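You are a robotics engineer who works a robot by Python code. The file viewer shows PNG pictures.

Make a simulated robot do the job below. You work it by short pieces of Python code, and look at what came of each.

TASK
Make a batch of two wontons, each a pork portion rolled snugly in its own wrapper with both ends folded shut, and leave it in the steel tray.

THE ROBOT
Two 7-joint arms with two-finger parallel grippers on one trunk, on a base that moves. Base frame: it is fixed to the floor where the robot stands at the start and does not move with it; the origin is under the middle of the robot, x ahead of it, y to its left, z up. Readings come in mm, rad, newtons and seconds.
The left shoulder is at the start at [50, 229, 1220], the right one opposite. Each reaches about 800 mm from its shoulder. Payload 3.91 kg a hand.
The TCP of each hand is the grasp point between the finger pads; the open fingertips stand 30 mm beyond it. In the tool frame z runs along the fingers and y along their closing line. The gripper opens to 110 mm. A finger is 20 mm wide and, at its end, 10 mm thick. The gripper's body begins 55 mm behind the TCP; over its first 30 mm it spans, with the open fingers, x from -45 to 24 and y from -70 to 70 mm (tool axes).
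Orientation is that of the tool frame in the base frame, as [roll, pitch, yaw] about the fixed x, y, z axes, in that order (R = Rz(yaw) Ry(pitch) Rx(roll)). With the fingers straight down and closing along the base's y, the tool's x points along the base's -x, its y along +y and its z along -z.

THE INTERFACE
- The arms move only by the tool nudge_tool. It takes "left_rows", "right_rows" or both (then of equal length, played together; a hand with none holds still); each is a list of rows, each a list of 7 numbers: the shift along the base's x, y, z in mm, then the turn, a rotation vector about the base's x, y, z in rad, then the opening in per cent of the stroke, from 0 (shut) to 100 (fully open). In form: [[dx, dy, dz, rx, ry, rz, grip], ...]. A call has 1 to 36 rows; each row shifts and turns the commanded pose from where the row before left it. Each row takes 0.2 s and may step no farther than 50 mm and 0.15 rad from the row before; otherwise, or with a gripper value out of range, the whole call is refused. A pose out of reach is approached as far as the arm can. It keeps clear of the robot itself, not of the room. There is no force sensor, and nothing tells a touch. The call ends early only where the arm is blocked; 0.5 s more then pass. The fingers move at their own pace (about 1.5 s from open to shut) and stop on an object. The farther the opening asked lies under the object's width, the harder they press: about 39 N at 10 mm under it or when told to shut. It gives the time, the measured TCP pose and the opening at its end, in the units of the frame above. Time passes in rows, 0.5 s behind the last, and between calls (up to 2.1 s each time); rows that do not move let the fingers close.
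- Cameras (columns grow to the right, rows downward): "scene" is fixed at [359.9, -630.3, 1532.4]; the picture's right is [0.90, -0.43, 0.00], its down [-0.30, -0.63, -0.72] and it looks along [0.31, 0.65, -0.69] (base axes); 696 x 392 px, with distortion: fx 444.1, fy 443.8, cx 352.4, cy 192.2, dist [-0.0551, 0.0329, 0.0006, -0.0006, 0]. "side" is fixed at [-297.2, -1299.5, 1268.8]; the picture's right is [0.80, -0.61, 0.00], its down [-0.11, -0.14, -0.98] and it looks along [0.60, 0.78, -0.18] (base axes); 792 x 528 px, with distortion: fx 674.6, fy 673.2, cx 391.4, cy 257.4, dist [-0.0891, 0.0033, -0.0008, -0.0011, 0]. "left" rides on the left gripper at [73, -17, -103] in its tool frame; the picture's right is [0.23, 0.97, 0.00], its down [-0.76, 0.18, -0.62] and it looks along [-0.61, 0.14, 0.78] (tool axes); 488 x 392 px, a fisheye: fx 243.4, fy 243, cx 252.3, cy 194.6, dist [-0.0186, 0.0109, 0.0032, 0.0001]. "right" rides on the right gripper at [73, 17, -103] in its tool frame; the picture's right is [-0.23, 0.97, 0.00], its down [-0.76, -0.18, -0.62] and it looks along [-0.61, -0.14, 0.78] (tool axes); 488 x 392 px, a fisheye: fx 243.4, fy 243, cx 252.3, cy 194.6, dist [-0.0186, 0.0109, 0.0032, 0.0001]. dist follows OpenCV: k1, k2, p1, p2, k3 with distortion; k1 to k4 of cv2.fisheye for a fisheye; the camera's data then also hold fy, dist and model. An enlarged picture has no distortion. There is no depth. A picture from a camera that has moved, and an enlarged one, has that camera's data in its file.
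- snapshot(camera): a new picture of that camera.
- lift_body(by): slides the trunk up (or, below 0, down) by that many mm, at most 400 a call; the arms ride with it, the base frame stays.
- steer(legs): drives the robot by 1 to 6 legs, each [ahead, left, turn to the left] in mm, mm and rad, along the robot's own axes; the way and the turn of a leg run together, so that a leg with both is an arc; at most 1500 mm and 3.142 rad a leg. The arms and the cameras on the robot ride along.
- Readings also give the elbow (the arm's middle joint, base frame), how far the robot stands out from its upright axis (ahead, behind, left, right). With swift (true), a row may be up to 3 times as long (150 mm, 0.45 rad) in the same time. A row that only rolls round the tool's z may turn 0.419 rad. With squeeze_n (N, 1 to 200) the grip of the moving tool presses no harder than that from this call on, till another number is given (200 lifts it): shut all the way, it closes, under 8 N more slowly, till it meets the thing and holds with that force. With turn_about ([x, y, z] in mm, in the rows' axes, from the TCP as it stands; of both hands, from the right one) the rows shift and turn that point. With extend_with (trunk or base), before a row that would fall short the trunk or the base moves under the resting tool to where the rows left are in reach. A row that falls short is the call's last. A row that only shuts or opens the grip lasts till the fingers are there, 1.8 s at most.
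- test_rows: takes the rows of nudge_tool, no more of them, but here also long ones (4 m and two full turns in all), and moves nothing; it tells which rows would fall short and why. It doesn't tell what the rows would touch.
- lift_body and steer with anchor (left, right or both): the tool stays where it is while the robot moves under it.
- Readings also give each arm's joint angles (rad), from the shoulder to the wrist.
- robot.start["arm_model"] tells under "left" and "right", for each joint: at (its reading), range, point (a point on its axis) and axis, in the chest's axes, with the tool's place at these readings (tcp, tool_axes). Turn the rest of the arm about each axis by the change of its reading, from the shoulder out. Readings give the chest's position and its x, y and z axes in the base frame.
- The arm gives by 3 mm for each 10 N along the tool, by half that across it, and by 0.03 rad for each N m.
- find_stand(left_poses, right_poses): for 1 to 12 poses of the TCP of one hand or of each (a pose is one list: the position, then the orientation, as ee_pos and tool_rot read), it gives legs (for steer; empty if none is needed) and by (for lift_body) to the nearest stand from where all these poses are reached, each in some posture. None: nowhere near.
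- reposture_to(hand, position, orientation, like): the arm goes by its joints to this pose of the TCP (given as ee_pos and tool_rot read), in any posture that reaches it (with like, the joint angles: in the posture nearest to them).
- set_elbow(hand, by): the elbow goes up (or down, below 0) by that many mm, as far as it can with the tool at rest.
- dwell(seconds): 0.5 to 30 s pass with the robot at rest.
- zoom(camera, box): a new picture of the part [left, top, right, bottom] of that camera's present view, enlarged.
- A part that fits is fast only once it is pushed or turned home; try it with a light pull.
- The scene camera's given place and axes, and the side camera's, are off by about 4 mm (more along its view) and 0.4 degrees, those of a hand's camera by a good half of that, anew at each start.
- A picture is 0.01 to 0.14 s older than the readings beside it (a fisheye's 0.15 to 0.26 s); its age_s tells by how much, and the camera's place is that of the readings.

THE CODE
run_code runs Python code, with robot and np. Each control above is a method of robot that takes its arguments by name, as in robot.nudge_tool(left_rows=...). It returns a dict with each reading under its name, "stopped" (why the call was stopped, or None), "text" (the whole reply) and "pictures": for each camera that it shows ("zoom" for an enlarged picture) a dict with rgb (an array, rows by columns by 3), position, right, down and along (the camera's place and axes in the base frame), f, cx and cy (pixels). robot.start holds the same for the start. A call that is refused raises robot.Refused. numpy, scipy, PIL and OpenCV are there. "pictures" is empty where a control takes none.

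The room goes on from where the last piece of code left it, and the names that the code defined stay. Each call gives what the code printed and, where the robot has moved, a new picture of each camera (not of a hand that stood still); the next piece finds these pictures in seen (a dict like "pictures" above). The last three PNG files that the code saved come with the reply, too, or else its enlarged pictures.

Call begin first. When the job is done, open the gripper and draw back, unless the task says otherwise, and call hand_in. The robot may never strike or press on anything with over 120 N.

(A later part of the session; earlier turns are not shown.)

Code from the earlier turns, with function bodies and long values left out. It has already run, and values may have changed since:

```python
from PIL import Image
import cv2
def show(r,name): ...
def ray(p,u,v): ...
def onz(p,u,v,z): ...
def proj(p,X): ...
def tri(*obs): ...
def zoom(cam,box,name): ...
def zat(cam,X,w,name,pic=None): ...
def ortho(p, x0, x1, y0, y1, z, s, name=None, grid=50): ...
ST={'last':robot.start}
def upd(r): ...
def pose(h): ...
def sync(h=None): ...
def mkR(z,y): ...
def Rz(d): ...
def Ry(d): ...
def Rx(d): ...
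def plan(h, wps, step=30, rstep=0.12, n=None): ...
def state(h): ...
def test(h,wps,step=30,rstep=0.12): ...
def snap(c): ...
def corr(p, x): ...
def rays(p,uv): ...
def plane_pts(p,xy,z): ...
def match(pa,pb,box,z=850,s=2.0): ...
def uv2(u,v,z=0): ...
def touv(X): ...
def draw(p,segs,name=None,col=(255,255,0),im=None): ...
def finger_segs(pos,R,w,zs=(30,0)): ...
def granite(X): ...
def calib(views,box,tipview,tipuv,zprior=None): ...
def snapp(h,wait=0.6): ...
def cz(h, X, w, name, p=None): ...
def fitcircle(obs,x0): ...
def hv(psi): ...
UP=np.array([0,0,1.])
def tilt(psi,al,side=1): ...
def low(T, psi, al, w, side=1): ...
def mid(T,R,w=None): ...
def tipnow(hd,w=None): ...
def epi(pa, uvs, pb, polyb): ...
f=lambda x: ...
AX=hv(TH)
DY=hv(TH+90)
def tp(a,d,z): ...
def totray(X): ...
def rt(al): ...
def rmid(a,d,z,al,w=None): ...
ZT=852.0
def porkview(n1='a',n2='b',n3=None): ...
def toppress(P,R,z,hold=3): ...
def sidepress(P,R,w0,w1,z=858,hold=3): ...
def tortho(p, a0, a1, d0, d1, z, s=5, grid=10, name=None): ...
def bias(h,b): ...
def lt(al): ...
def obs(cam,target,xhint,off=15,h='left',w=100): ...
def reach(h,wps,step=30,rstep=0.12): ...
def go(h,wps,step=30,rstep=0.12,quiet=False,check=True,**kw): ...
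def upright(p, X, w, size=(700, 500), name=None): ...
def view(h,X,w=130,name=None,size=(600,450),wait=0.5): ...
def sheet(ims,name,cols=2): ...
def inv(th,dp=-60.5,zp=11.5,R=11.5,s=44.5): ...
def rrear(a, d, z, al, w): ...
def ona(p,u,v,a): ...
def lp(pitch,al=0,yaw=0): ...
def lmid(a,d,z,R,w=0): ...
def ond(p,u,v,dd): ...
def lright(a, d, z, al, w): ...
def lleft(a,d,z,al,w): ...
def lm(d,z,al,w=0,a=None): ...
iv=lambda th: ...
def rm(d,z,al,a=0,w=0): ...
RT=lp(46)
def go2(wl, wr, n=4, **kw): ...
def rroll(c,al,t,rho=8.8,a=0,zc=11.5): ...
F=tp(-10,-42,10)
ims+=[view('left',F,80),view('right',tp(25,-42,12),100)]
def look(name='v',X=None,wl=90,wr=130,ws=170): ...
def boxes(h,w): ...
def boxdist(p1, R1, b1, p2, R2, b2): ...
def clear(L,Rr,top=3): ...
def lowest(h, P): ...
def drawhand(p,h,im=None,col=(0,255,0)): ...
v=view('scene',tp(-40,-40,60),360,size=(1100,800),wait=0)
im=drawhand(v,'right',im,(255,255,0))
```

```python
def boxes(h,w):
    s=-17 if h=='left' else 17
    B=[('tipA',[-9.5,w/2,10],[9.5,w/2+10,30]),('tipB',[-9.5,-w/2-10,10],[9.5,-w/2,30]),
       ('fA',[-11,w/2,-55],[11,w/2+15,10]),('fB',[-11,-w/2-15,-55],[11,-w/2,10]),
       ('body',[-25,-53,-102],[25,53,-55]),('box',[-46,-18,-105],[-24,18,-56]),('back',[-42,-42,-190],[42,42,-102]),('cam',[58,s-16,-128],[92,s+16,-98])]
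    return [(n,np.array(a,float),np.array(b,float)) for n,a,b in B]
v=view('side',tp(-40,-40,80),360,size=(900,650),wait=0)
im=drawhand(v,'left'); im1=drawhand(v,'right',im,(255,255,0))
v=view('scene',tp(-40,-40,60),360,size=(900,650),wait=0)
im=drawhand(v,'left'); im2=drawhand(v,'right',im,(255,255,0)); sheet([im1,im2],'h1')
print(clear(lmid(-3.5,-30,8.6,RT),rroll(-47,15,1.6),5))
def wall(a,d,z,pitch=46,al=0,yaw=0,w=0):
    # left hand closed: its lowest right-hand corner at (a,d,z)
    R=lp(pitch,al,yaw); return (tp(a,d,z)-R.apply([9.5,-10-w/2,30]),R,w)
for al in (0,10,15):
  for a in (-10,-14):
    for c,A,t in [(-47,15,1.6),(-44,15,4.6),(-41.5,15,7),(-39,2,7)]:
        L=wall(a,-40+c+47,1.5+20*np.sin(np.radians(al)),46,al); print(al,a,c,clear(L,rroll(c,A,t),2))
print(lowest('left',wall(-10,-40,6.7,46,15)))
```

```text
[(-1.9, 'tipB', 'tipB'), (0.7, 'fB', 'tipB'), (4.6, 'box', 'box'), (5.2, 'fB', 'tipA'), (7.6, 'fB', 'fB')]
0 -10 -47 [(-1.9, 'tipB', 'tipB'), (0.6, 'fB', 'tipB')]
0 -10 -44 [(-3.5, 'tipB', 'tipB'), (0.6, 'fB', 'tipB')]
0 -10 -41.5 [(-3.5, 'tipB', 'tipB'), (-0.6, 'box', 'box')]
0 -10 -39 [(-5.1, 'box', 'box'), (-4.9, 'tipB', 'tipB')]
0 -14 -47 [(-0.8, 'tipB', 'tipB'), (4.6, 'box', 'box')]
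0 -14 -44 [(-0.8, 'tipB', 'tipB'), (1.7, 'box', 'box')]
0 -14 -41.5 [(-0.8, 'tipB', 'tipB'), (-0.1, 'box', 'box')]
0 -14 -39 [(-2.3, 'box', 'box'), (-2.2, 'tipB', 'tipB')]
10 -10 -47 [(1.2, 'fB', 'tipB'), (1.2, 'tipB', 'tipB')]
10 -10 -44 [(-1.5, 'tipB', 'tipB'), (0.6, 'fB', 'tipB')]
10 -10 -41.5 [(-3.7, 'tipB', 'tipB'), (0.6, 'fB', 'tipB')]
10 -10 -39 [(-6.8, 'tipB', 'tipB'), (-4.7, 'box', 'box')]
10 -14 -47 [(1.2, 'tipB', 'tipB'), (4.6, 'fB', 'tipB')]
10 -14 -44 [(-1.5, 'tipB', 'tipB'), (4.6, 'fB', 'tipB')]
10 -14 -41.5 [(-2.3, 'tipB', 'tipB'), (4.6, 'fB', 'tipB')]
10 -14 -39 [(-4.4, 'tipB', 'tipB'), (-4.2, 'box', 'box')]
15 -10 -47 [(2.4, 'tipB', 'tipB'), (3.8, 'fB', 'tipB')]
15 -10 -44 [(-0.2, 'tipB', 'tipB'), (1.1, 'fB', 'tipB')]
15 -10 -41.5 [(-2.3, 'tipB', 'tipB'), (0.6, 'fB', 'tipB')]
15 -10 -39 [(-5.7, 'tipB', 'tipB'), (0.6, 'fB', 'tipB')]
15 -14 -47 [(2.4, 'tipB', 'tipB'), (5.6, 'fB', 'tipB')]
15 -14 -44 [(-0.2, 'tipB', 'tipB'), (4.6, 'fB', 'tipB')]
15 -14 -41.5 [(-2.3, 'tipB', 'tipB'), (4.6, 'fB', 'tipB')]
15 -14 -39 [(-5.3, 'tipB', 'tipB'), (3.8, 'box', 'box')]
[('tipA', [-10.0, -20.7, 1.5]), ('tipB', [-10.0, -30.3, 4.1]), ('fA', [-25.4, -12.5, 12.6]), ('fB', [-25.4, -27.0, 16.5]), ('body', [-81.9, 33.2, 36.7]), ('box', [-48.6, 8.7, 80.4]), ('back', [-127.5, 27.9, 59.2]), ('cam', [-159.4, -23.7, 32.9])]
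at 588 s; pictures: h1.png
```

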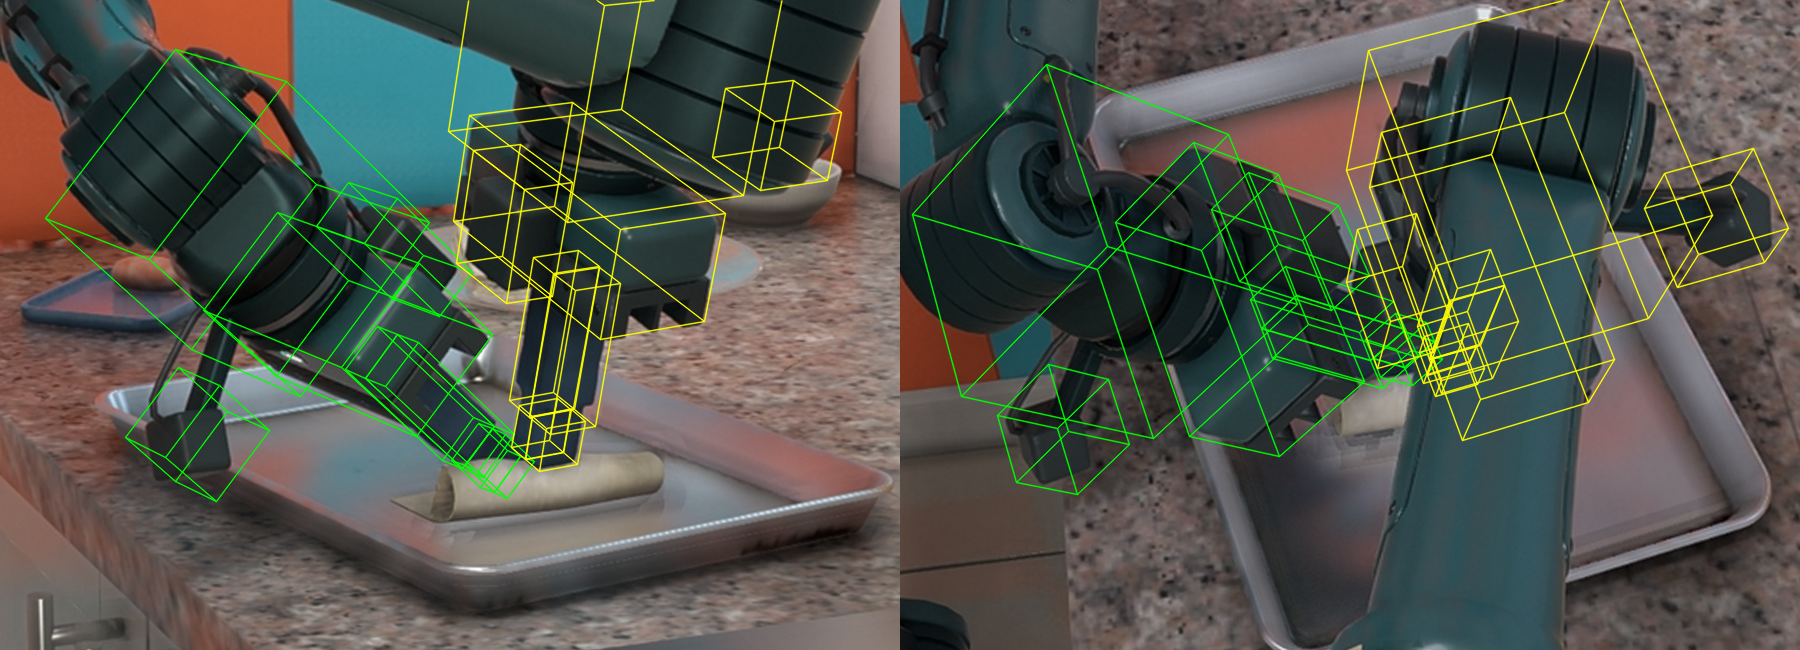

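```python
def wz(al): return 1.6+20*np.sin(np.radians(al))
go('left',[wall(-10.2,-37,2.0,46,0),wall(-15,-37,wz(12)+0.3,46,12),wall(-15,-40.5,wz(12),46,12)],step=3,rstep=0.05,quiet=True)
V0=look('v0')
go2([wall(-15,-39,wz(12),46,12)],[rroll(-44.5,15,4.1)],n=5)
V1=look('v1')
```

```text
L [-10.626 -28.769  12.571] R [ -0.78  -43.959  21.452]
at 592 s; pictures: scene, right, left, side, v0.png, v1.png
```

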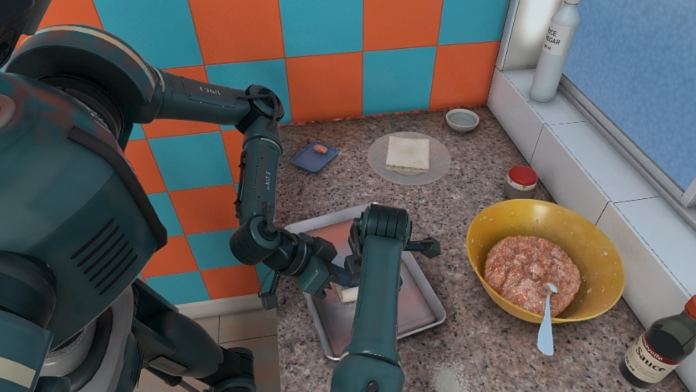

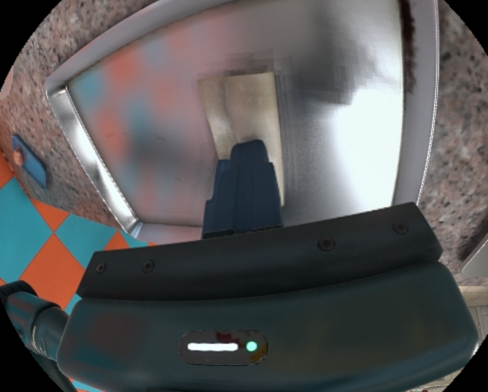

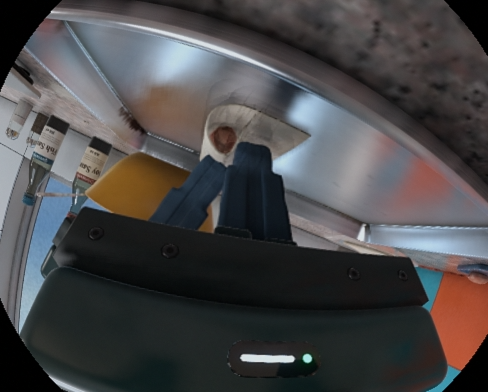

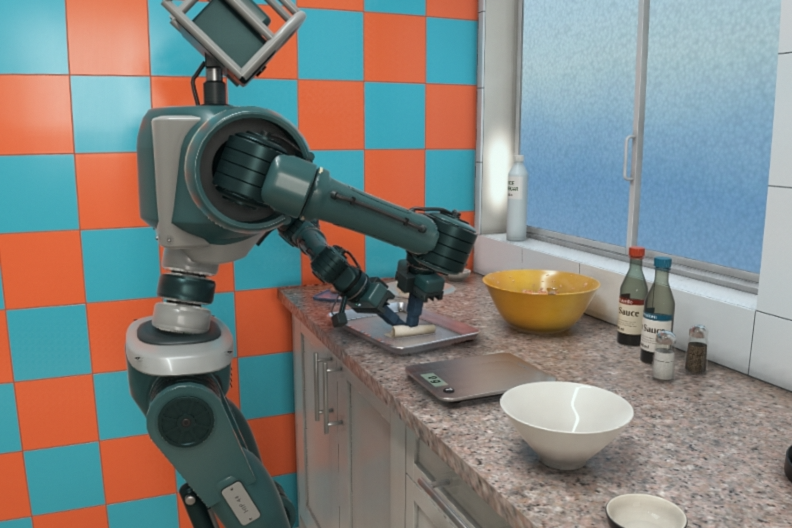

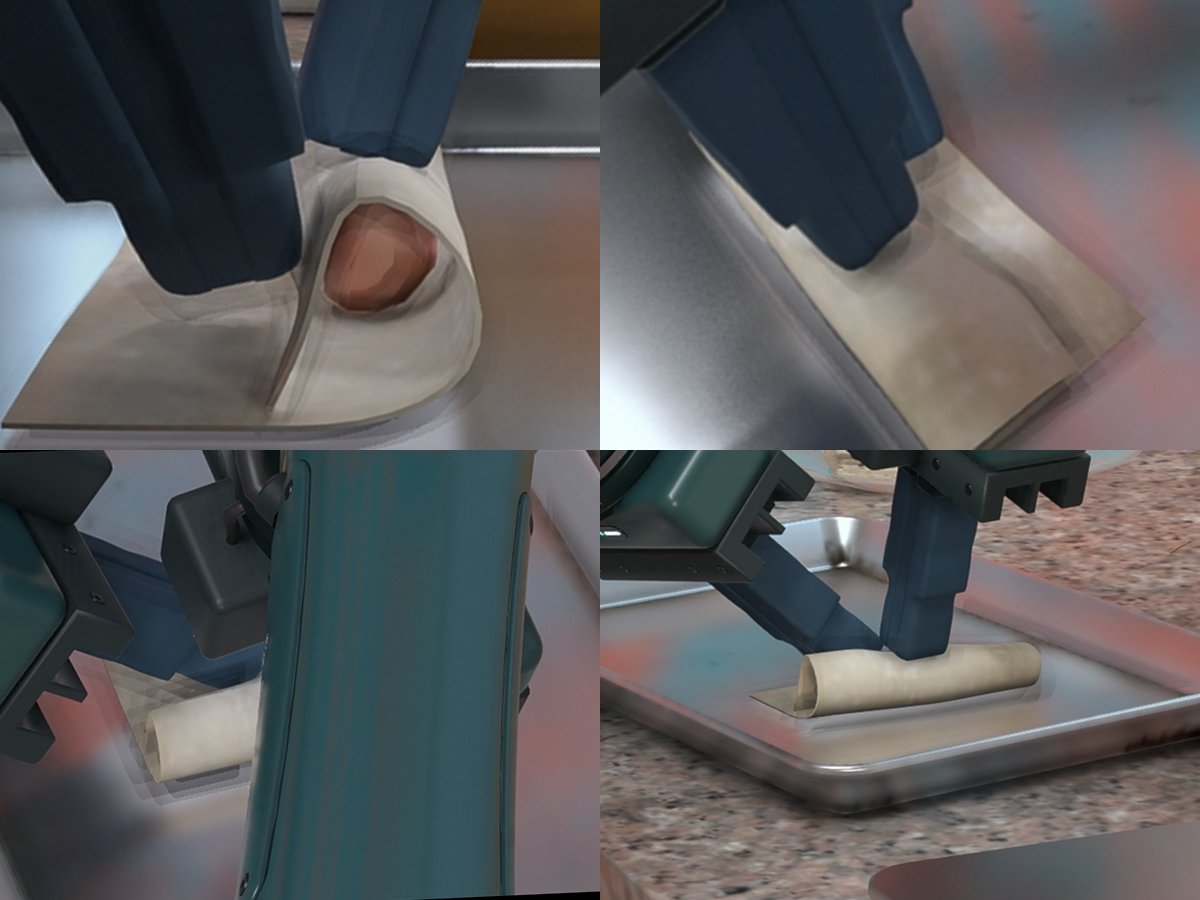

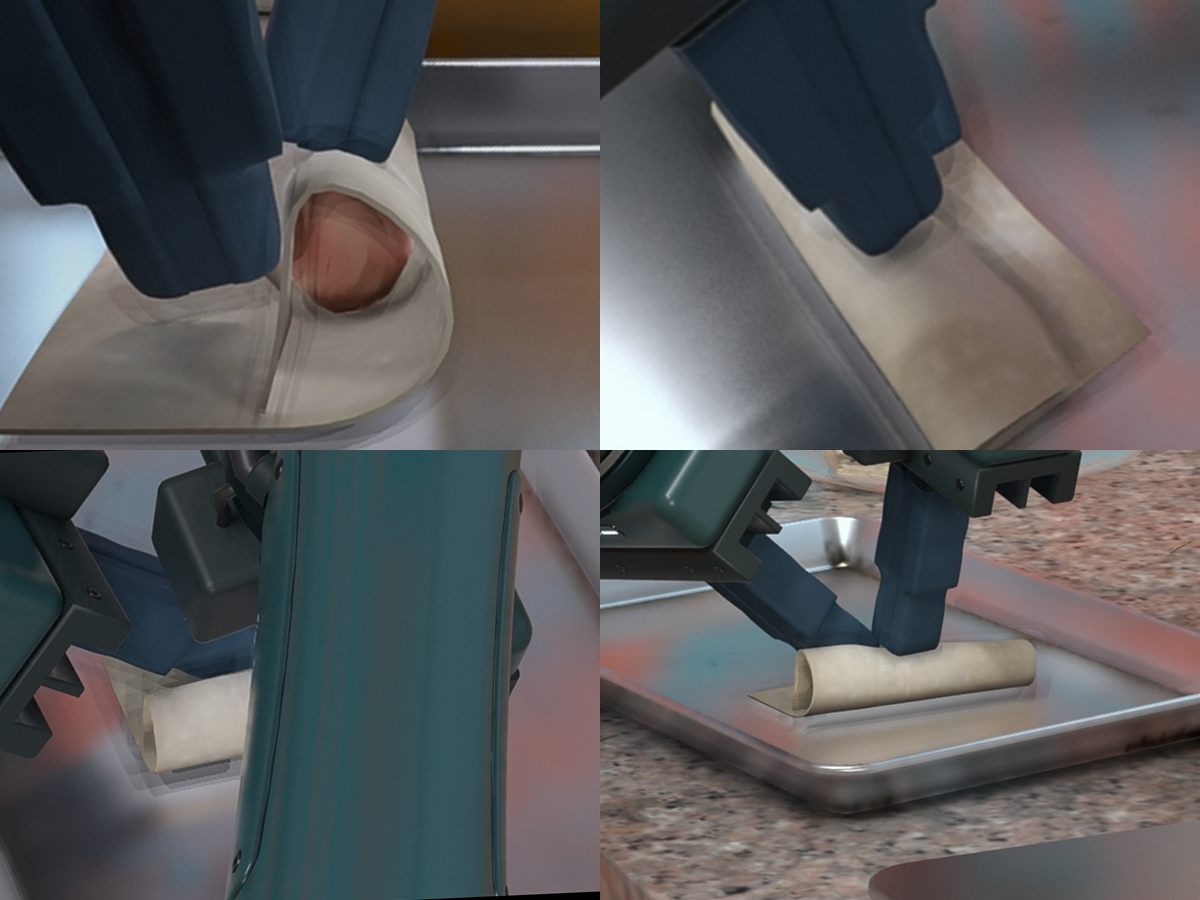

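```python
for L,Rr in [(wall(-22,-42,wz(12),46,12),rroll(-44.5,15,4.1)),(wall(-23,-40,wz(12),46,12),rroll(-41.5,8,5.7)),(wall(-23,-38,wz(12),46,12),rroll(-39,0,6.7))]: print(clear(L,Rr))
go('left',[wall(-15.5,-37,wz(12)+0.3,46,12),wall(-23,-37,wz(12)+0.3,46,12),wall(-23,-42,wz(12),46,12)],step=3,rstep=0.05,quiet=True)
go2([wall(-23,-40.5,wz(12),46,12)],[rroll(-41.5,8,5.7)],n=6)
V1=look('v1',tp(0,-36,8))
p=snapp('right',0); z=cz('right',tp(25,-35,3),130,'zr',p); tortho(z,-10,60,-70,0,3,s=9,name='o1')
```

```text
[(1.7, 'tipB', 'tipB'), (4.0, 'tipB', 'tipA'), (5.1, 'tipA', 'tipB')]
[(1.6, 'tipB', 'tipA'), (1.6, 'tipB', 'tipB'), (4.1, 'tipA', 'tipB')]
[(1.1, 'tipB', 'tipA'), (1.2, 'box', 'box'), (1.5, 'tipB', 'tipB')]
L [-18.754 -30.01   11.471] R [  1.726 -38.924  22.68 ]
at 596 s; pictures: scene, right, left, side, v1.png, zr.png, o1.png
```

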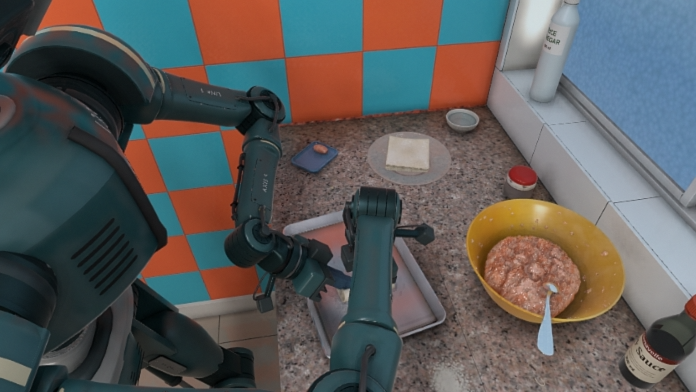

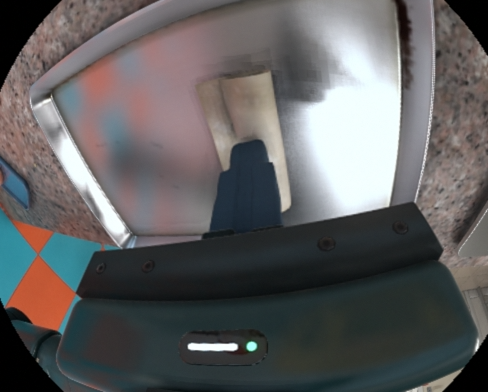

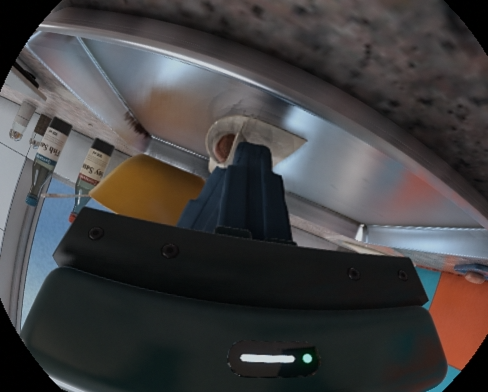

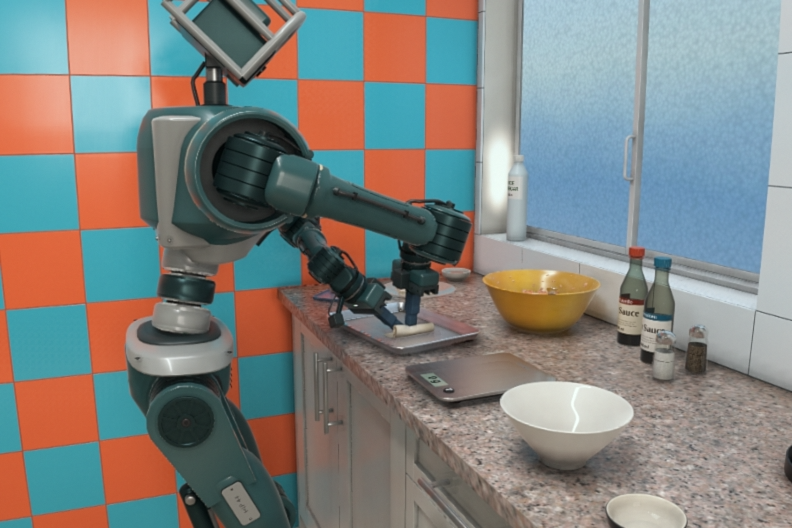

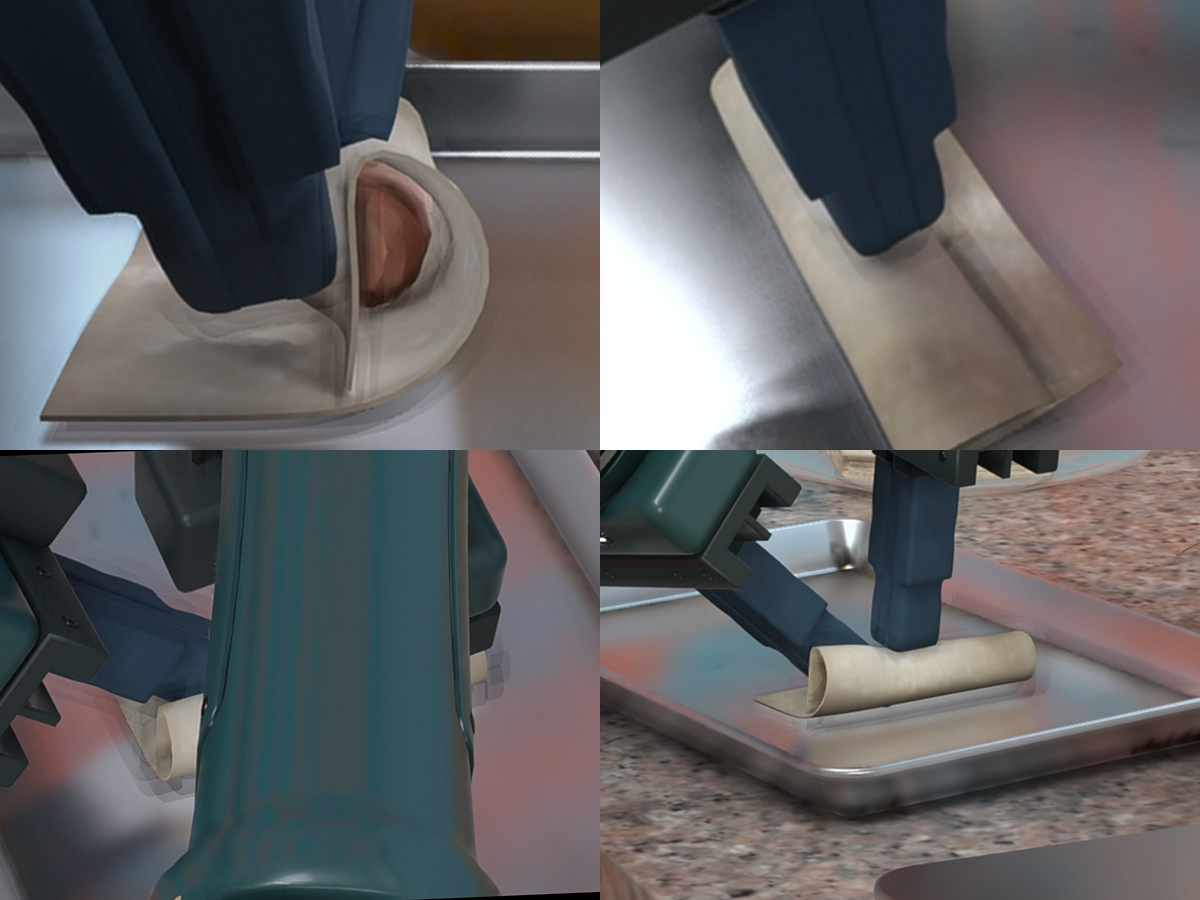

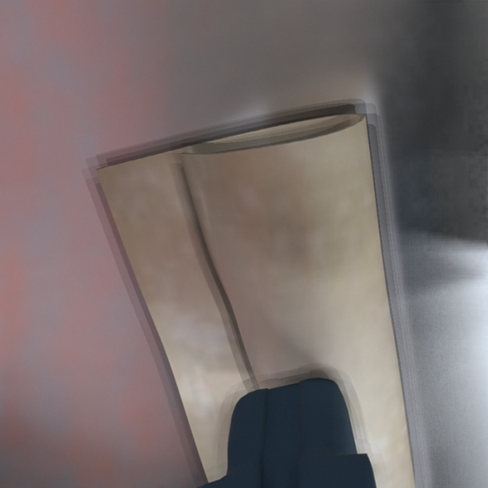

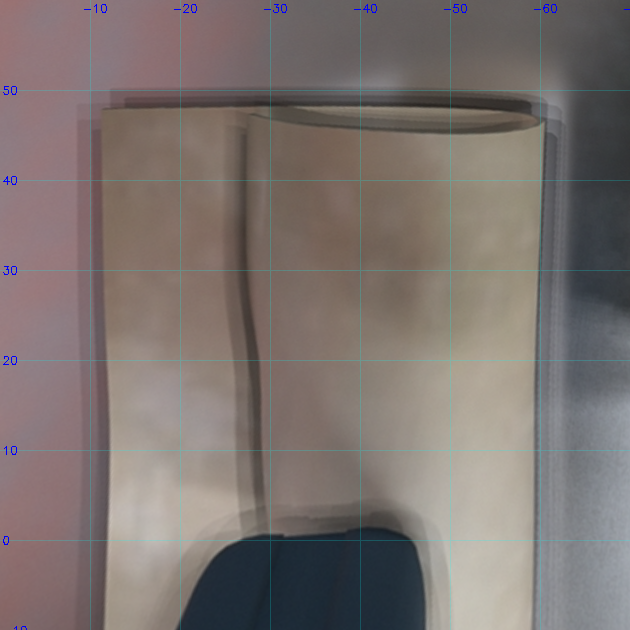

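```python
def lobs(yaw,dist,z,d0=-33,a0=0,pitch=46,w=0):
    y=np.radians(yaw); return lmid(a0-dist*np.cos(y),d0-dist*np.sin(y),z,lp(pitch,0,yaw),w)
go('left',[wall(-23,-28,wz(12)+1,46,12),wall(-28,-15,22,46,5)],step=4,rstep=0.05,quiet=True)
go('left',[lobs(-50,35,36)],step=15,rstep=0.1)
print(ST['last']['text'])
v=view('left',tp(0,-33,8),130,'v2',size=(1100,650))
```

```text
left pos [ 539.6 -177.   911.1] err [-2.955 -2.165  2.26 ] rerr [ 0.007  0.001 -0.001] w 0.0 q [ 1.25  0.98 -1.97  2.3   0.15 -0.79  1.26] elb [494.2, 211.2, 1157.6]
t: 600.4
left_ee_pos: [539.6, -177.0, 911.1]
left_tool_rot: [3.137, 0.797, 2.186]
left_gripper_width: 0.0
left_joint angles: [1.253, 0.983, -1.974, 2.302, 0.15, -0.789, 1.26]
left_elbow: [494.2, 211.2, 1157.6]
right_ee_pos: [575.9, -231.2, 904.3]
right_tool_rot: [-3.003, -0.005, -0.078]
right_gripper_width: 0.3
right_joint angles: [1.223, 0.089, -1.548, 1.414, -1.857, 1.381, 1.119]
right_elbow: [404.4, -506.5, 1118.4]
left joints allow a turn about the tool's z of: [4.887, -3.491]
trunk travel left (down, up): [-441.0, 62.0]
robot x, y, heading: [147.3, -186.9, -0.286]
stands out: [531.0, 295.0, 542.0, 295.0]
chest position: [143.4, -184.2, 1223.1]
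chest axes: [[0.9604, -0.2785, 0.0], [0.2785, 0.9604, 0.0001], [0.0, -0.0001, 1.0]]
at 601 s; pictures: scene, left, side, v2.png
```

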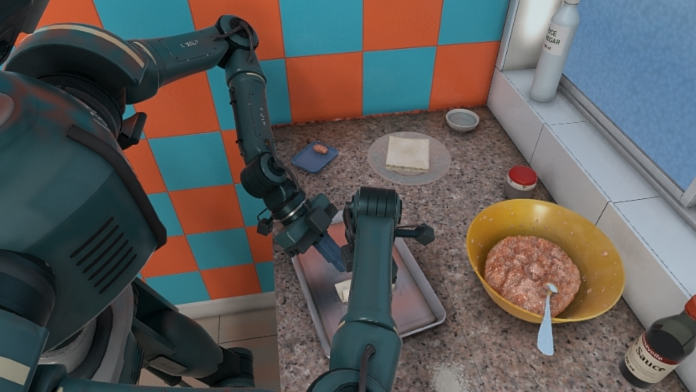

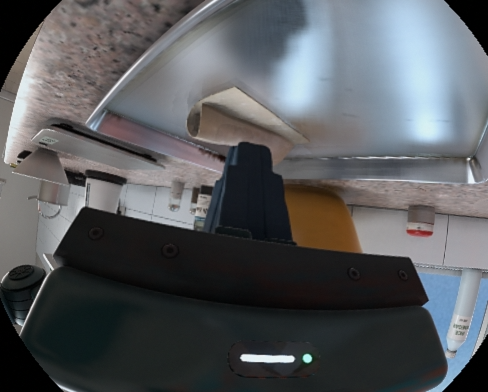

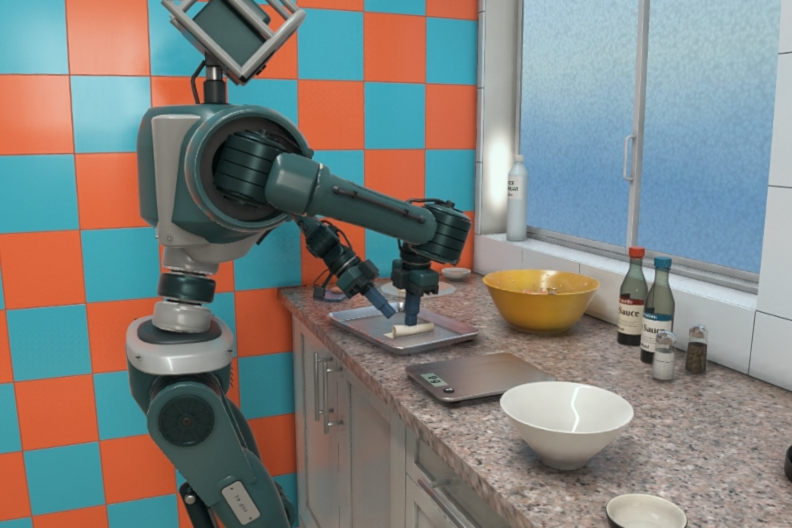

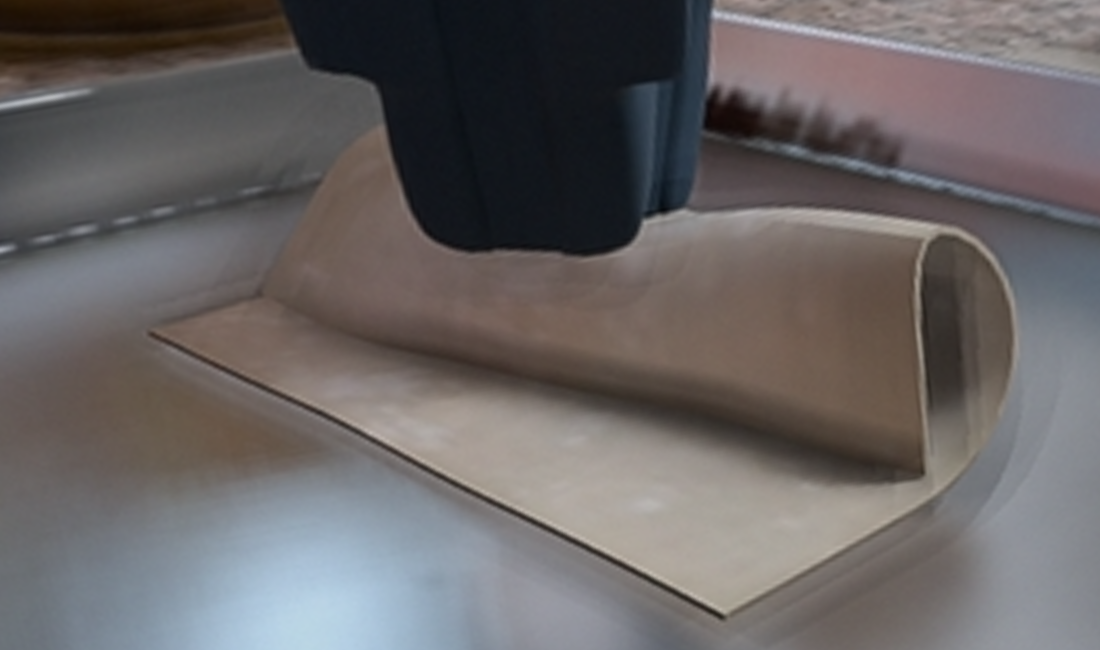

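```python
print(totray(sum(tipnow('right'))/2))
L=lobs(-55,50,44); print(clear(L,rroll(-37.5,-12,5.7)))
go('left',[L],step=10,quiet=True)
v0=view('left',tp(0,-33,8),130,size=(800,480))
go('right',[rroll(-39.5,-2,5.7,8.5),rroll(-37.5,-12,5.7,8.5)],step=3,rstep=0.04)
print(totray(sum(tipnow('right'))/2))
v1=view('left',tp(0,-33,8),130,size=(800,480)); v2=view('right',tp(20,-33,8),130,size=(800,480),wait=0); v3=view('side',tp(0,-33,8),200,size=(800,480),wait=0)
sheet([v0,v1,v2,v3],'v1')
```

```text
[  1.335 -38.995  22.488]
[(-0.1, 'box', 'back'), (6.1, 'box', 'body'), (8.7, 'fA', 'body')]
right pos [ 576.6 -213.3  899.5] err [ 0.477 -1.454 -0.474] rerr [ 0.002 -0.002  0.006] w 0.3 q [ 1.29 -0.17 -1.68  1.18 -1.89  1.61  1.18] elb [428.2, -429.7, 1135.8]
[  0.682 -31.515  18.144]
at 605 s; pictures: scene, right, left, side, v1.png
```

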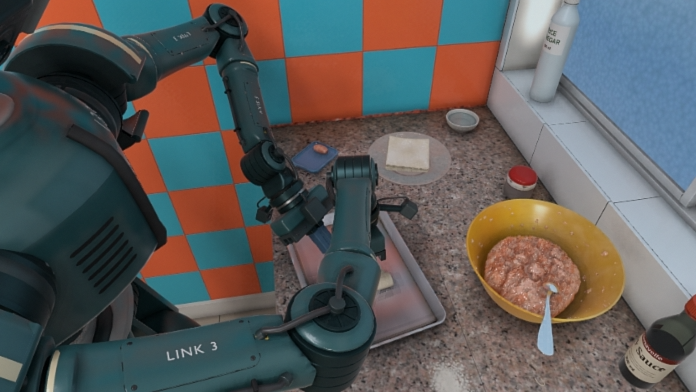

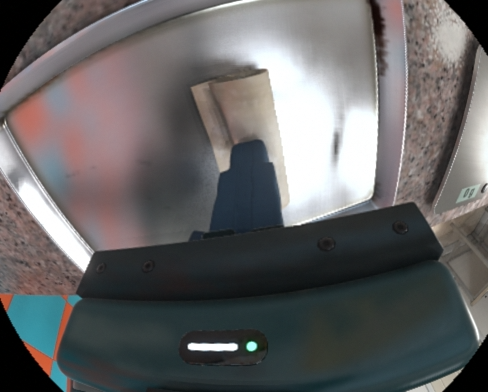

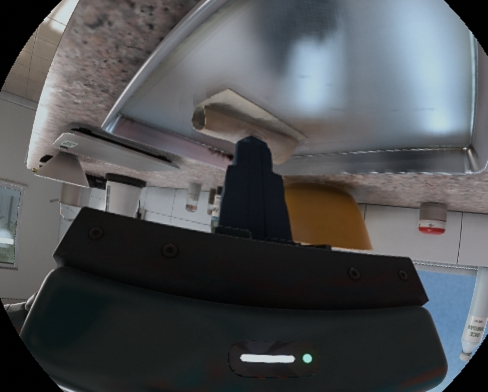

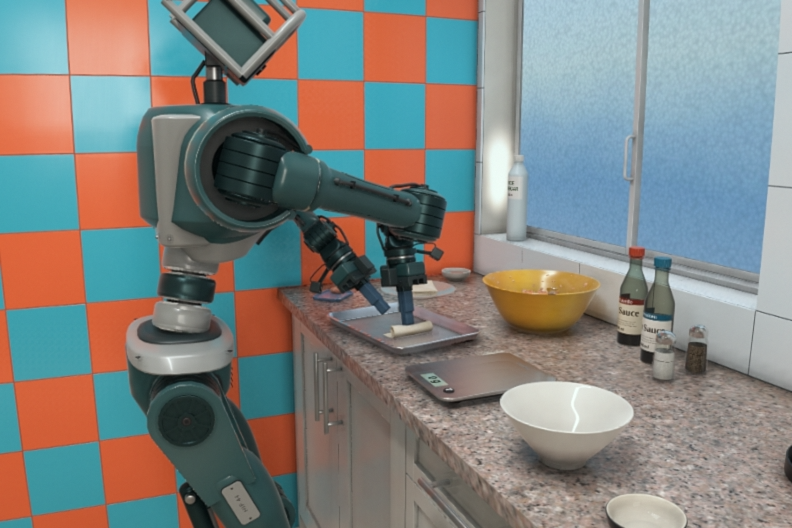

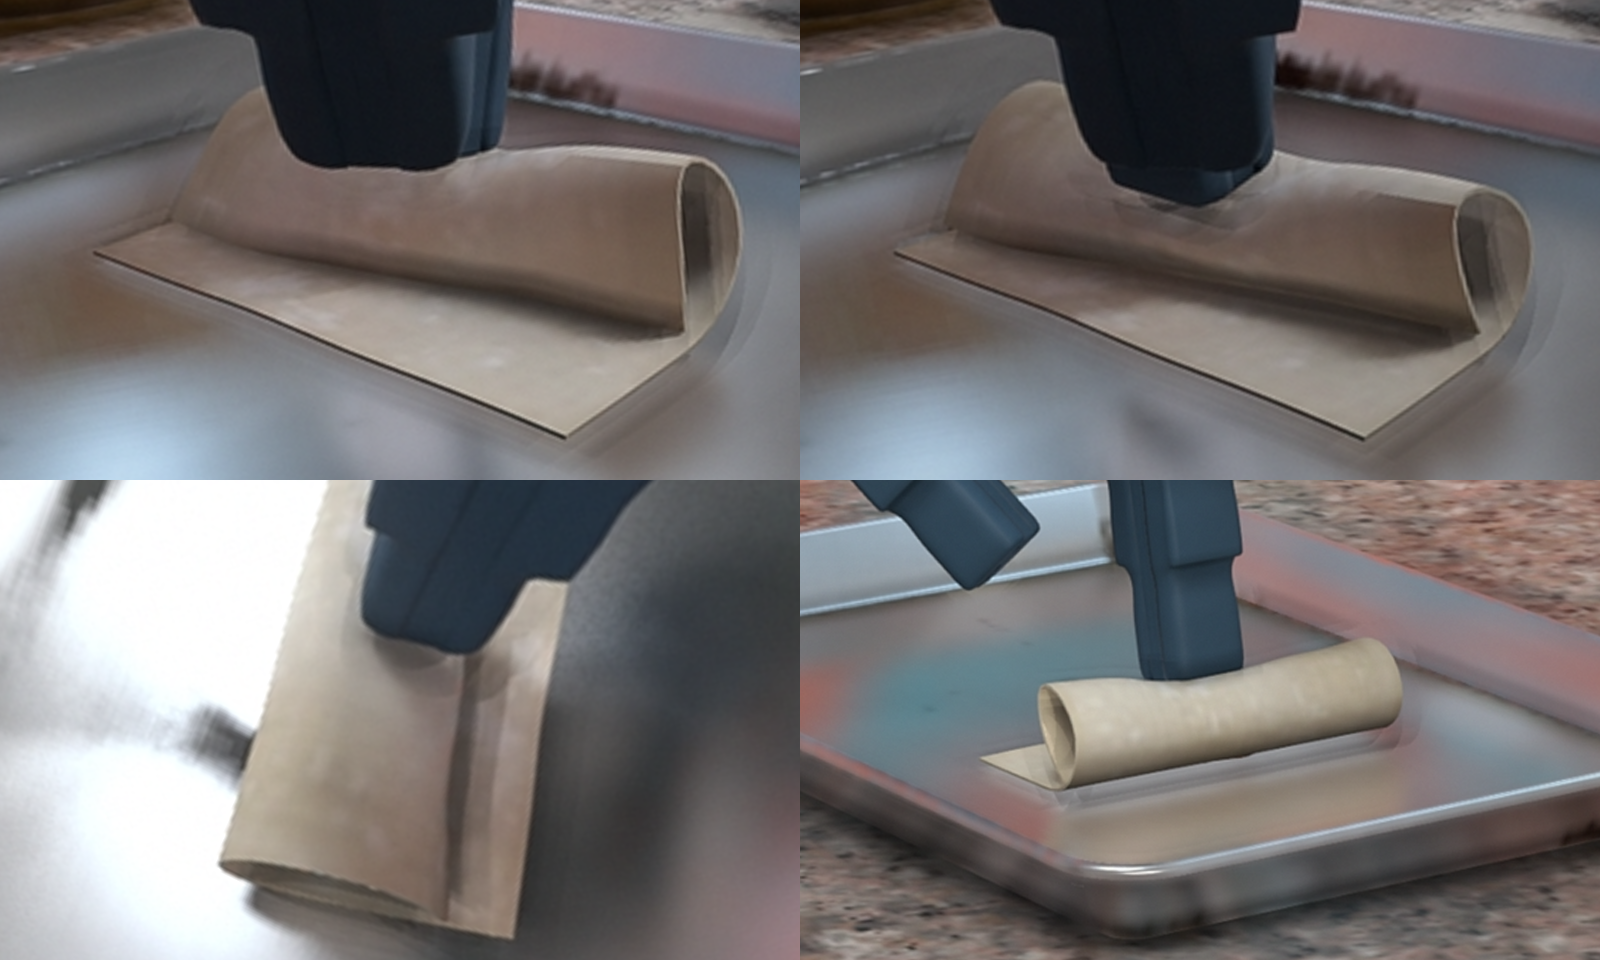

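```python
def tipcorners(R,w=0):
    return np.array([R.apply([x,y,30]) for x in (-9.5,9.5) for y in (-10-w/2,10+w/2)])
def wall2(a,d,R,z0=1.7):
    # closed left hand: lowest corner at z0, right-most tip corner at (a,d)
    C=tipcorners(R); dd=C@DY; k=np.argsort(dd)[:2]; k=k if abs(dd[k[0]]-dd[k[1]])<0.7 else k[:1]
    c=C[k].mean(0); p=tp(a,d,0)-c; p[2]=ZT+z0-C[:,2].min()
    return (p,R,0),float(c[2]-C[:,2].min()+z0)
res=[]
for RA in [rroll(-41.5,8,5.7),rroll(-43,15,5.7)]:
  res=[]
  for yaw in range(-150,1,15):
    for pit in range(0,51,5):
        for al in (-20,-10,0,10,20,30):
            R=lp(pit,al,yaw); P,h=wall2(30,-36,R)
            if h>9.5: continue
            c=clear(P,RA,1)[0]
            if c[0]>0: res.append((round(h,1),yaw,pit,al,c))
  res.sort(); print(len(res)); 
  for r in res[:14]: print(r)
```

```text
4
(7.3, -120, 20, 30, (1.9, 'body', 'body'))
(8.7, -135, 25, 30, (3.6, 'back', 'cam'))
(8.7, -120, 25, 30, (4.9, 'body', 'body'))
(9.2, -135, 25, 20, (0.5, 'body', 'body'))
12
(6.7, -90, 0, 30, (1.6, 'body', 'body'))
(7.3, -135, 20, 30, (4.3, 'back', 'cam'))
(7.3, -120, 20, 30, (3.2, 'body', 'body'))
(7.8, -135, 20, 20, (3.6, 'body', 'body'))
(8.1, -90, 5, 30, (2.0, 'body', 'body'))
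(8.5, -15, 50, 20, (0.6, 'fB', 'tipB'))
(8.7, -135, 25, 30, (11.1, 'tipB', 'tipB'))
(8.7, -120, 25, 30, (6.7, 'body', 'body'))
(8.7, -105, 25, 30, (1.4, 'body', 'body'))
(9.2, -135, 25, 20, (11.2, 'body', 'body'))
(9.2, -120, 25, 20, (7.3, 'body', 'body'))
(9.2, -105, 25, 20, (4.7, 'body', 'body'))
at 605 s; pictures: none, as the robot has not moved
```

```python
def wall3(a,d,R,z0=1.7):
    # closed left hand: lowest tip corner at a, z0; right-most tip corner at d
    C=tipcorners(R); i=np.argmin(C[:,2]+0.01*(C@DY))
    p=tp(a-C[i]@AX,d-(C@DY).min(),z0-C[i,2]); return (p,R,0)
RA=rroll(-43,12,5.7)
for yaw,pit,al in [(-90,0,30),(-90,0,35),(-90,0,40),(-90,5,35),(-90,8,40),(-100,8,35),(-80,0,35),(-80,-5,40)]:
    R=lp(pit,al,yaw); P=wall3(28,-35,R)
    up=(P[0]+UP*60+DY*50,R,0)
    ok,t=reach('left',[lobs(-70,70,70),up,P],30,0.15)
    print(yaw,pit,al,clear(P,RA,3),ok,t[:400] if not ok else '')
```

```text
-90 0 30 [(-8.3, 'body', 'body'), (-0.7, 'back', 'cam'), (4.9, 'body', 'fB')] False left hand would fall short: row 6, 7, 8, 9, 10, 11, 12, 13 (row 6: the arm would meet the other arm; short by 9.0 mm and 0.14 rad; the last pose is in reach with the trunk moved by -300.0 mm; with extend_with the robot looks for a place from which the rows are in reach)
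-90 0 35 [(-0.7, 'back', 'cam'), (0.1, 'body', 'body'), (6.9, 'tipB', 'tipA')] False left hand would fall short: row 6, 7, 8, 9, 10, 11, 12, 13 (row 6: the arm would meet the other arm; short by 9.0 mm and 0.14 rad; the last pose is in reach with the trunk moved by -50.0 mm; with extend_with the robot looks for a place from which the rows are in reach)
-90 0 40 [(-0.7, 'back', 'cam'), (7.3, 'tipB', 'tipA'), (7.3, 'tipB', 'tipB')] False left hand would fall short: row 6, 7, 8, 9, 10, 11, 12, 13 (row 6: the arm would meet the other arm; short by 10.0 mm and 0.157 rad; another posture of the arm reaches the last pose; with extend_with the robot looks for a place from which the rows are in reach)
-90 5 35 [(1.3, 'body', 'body'), (6.9, 'tipB', 'tipA'), (6.9, 'tipB', 'tipB')] False left hand would fall short: row 6, 7, 8, 9, 10, 11, 12, 13 (row 6: the arm would meet the other arm; short by 7.0 mm and 0.105 rad; the last pose is in reach with the trunk moved by -50.0 mm; with extend_with the robot looks for a place from which the rows are in reach)
-90 8 40 [(7.3, 'tipB', 'tipA'), (7.3, 'tipB', 'tipB'), (10.9, 'body', 'body')] False left hand would fall short: row 8, 9, 10, 11, 12, 13 (row 8: the arm would meet the other arm; short by 9.0 mm and 0.14 rad; another posture of the arm reaches the last pose; with extend_with the robot looks for a place from which the rows are in reach)
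-100 8 35 [(-1.4, 'body', 'body'), (4.8, 'tipB', 'tipB'), (7.8, 'tipB', 'tipA')] False left hand would fall short: row 6, 7, 8, 9, 10, 11, 12, 13 (row 6: the arm would meet the other arm; short by 7.0 mm and 0.105 rad; the last pose is in reach with the trunk moved by -50.0 mm; with extend_with the robot looks for a place from which the rows are in reach)
-80 0 35 [(0.8, 'body', 'body'), (7.0, 'tipB', 'tipB'), (7.2, 'tipB', 'tipA')] False left hand would fall short: row 6, 7, 8, 9, 10, 11, 12, 13 (row 6: the arm would meet the other arm; short by 7.0 mm and 0.105 rad; the last pose is in reach with the trunk moved by -50.0 mm; with extend_with the robot looks for a place from which the rows are in reach)
-80 -5 40 [(-0.8, 'back', 'cam'), (7.5, 'tipB', 'tipA'), (7.5, 'tipB', 'tipB')] False left hand would fall short: row 6, 7, 8, 9, 10, 11, 12, 13 (row 6: the arm would meet the other arm; short by 9.0 mm and 0.14 rad; another posture of the arm reaches the last pose; with extend_with the robot looks for a place from which the rows are in reach)
at 605 s; pictures: scene, side
```

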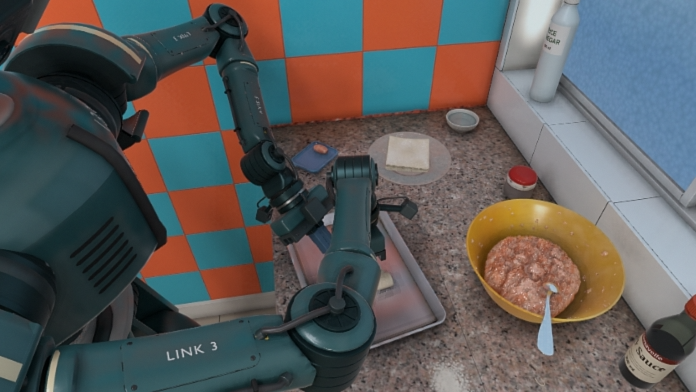

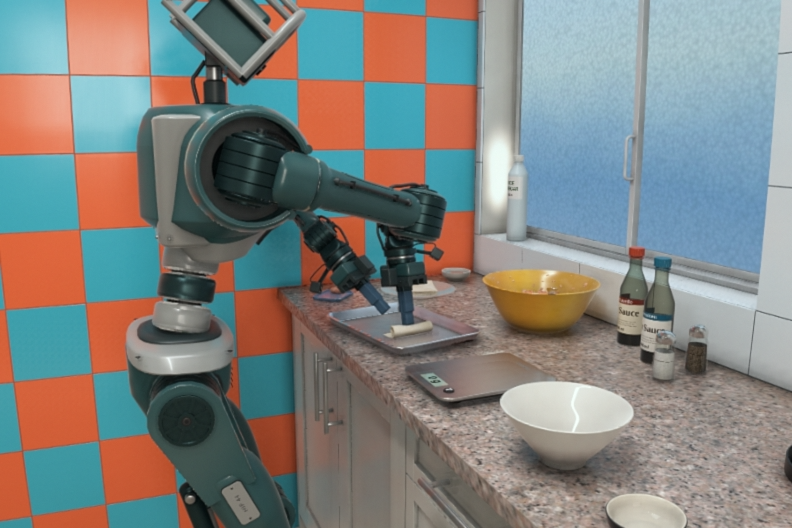

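```python
zl=cz('left',tp(0,-30,5),200,'zl'); zr=cz('right',tp(25,-30,5),130,'zr')
a=tortho(zl,-60,60,-60,0,2.5,s=8); b=tortho(zr,-60,60,-60,0,2.5,s=8)
sheet([a,b],'o1')
print(totray(zl['position']),totray(zr['position']))
```

```text
[-126.664  115.926   84.501] [ 73.179 -22.576 151.491]
at 606 s; pictures: scene, side, zl.png, zr.png, o1.png
```

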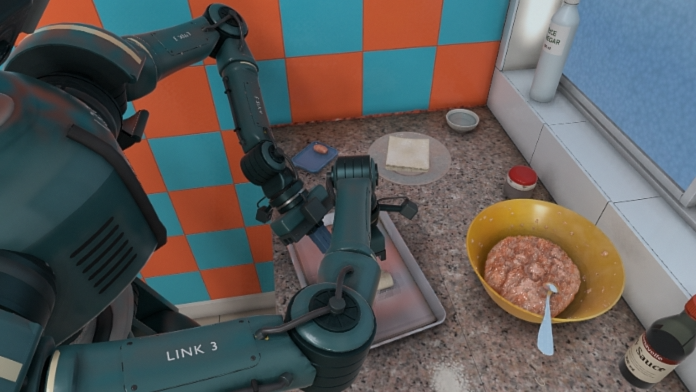

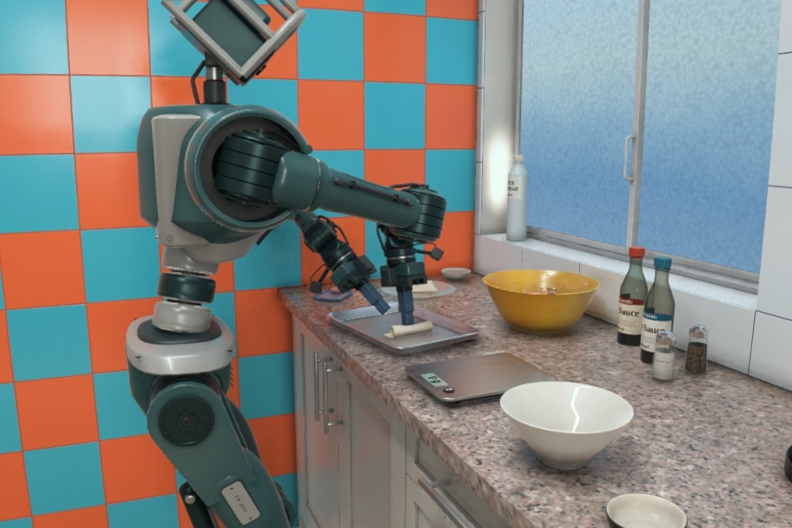

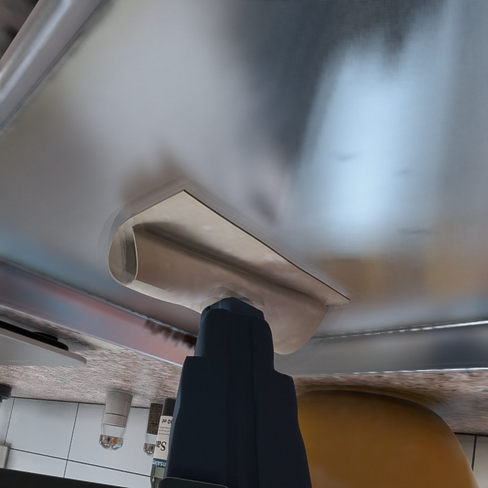

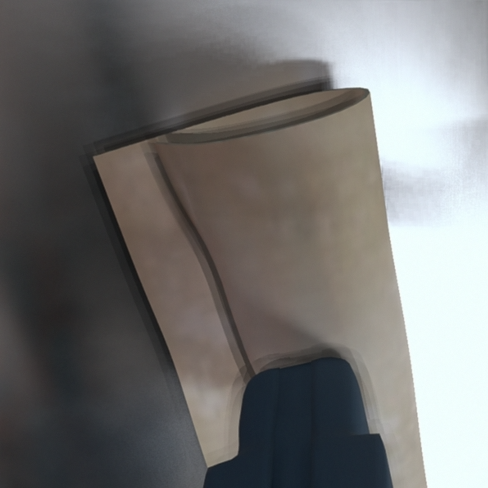

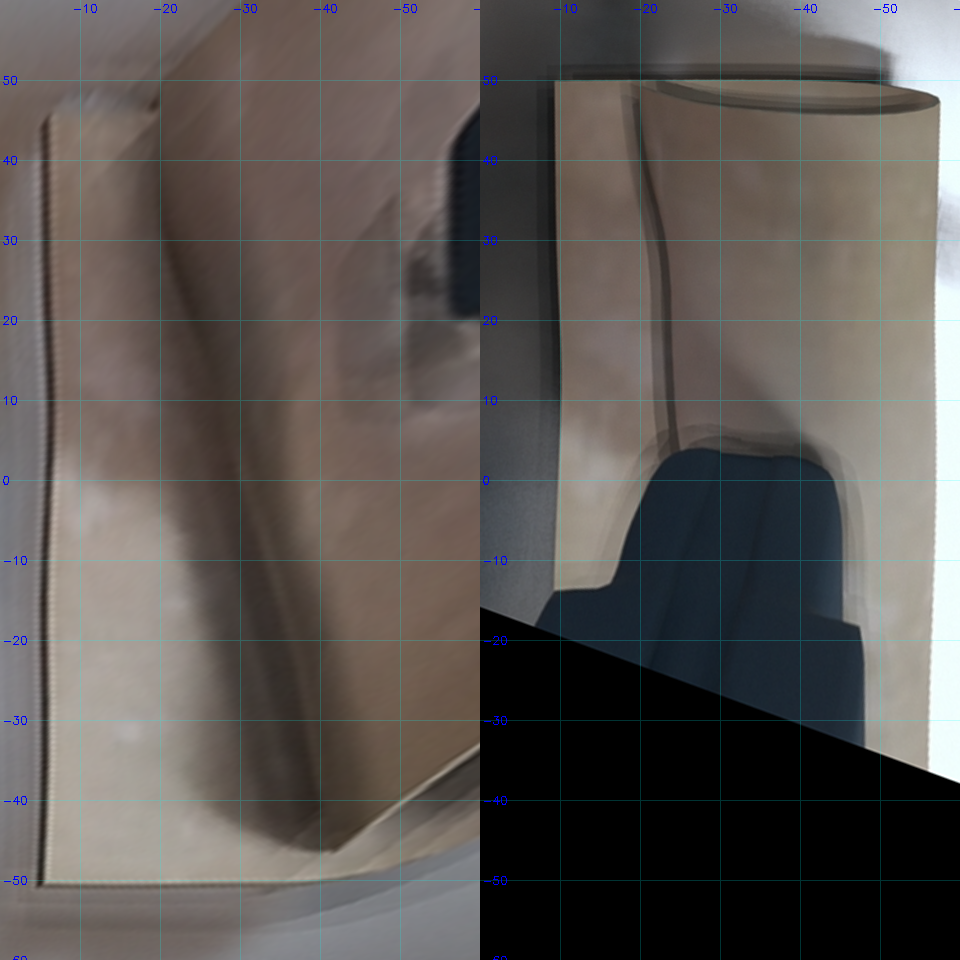

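```python
def rail(a,d,z,pitch=46,al=0,yaw=0,w=0):
    # left hand: middle of its lowest tip edge at (a,d,z)
    R=lp(pitch,al,yaw); return (tp(a,d,z)-R.apply([9.5,0,30]),R,w)
R1=rroll(-38.7,2,7.2,8.7)
print(clear(rail(-32,-13,1),R1),clear(rail(-12,-39,19),rroll(-38.7,2,7.2,8.7,a=14)))
go('right',[rroll(-38,-5,6.5,8.6),R1],step=3,rstep=0.04,quiet=True)
go('left',[rail(-50,5,30,46,0,-20),rail(-32,-13,12)],step=12,rstep=0.1,quiet=True)
go('left',[rail(-32,-13,3),rail(-32,-13,0.3)],step=3)
V=look('v0',tp(0,-33,8))
go('right',[rroll(-38.7,2,7.2,9.0,a=7)],step=1.5)
V=look('v1',tp(0,-33,8))
```

```text
[(10.7, 'box', 'box'), (10.8, 'tipB', 'tipA'), (10.8, 'tipB', 'tipB')] [(3.3, 'box', 'box'), (3.3, 'tipA', 'tipA'), (3.3, 'tipA', 'tipB')]
left pos [ 527.1 -198.4  881. ] err [-3.044 -1.126  1.027] rerr [ 0.001  0.005 -0.001] w 0.0 q [ 0.92  0.51 -1.74  2.15  0.07 -1.78  1.87] elb [504.8, 90.4, 1045.4]
right pos [ 580.9 -222.7  904.4] err [-1.5   -1.387  1.672] rerr [ 0.002 -0.004  0.003] w 0.3 q [ 1.26 -0.   -1.58  1.32 -1.86  1.45  1.13] elb [416.8, -478.9, 1127.2]
at 614 s; pictures: scene, right, left, side, v0.png, v1.png
```

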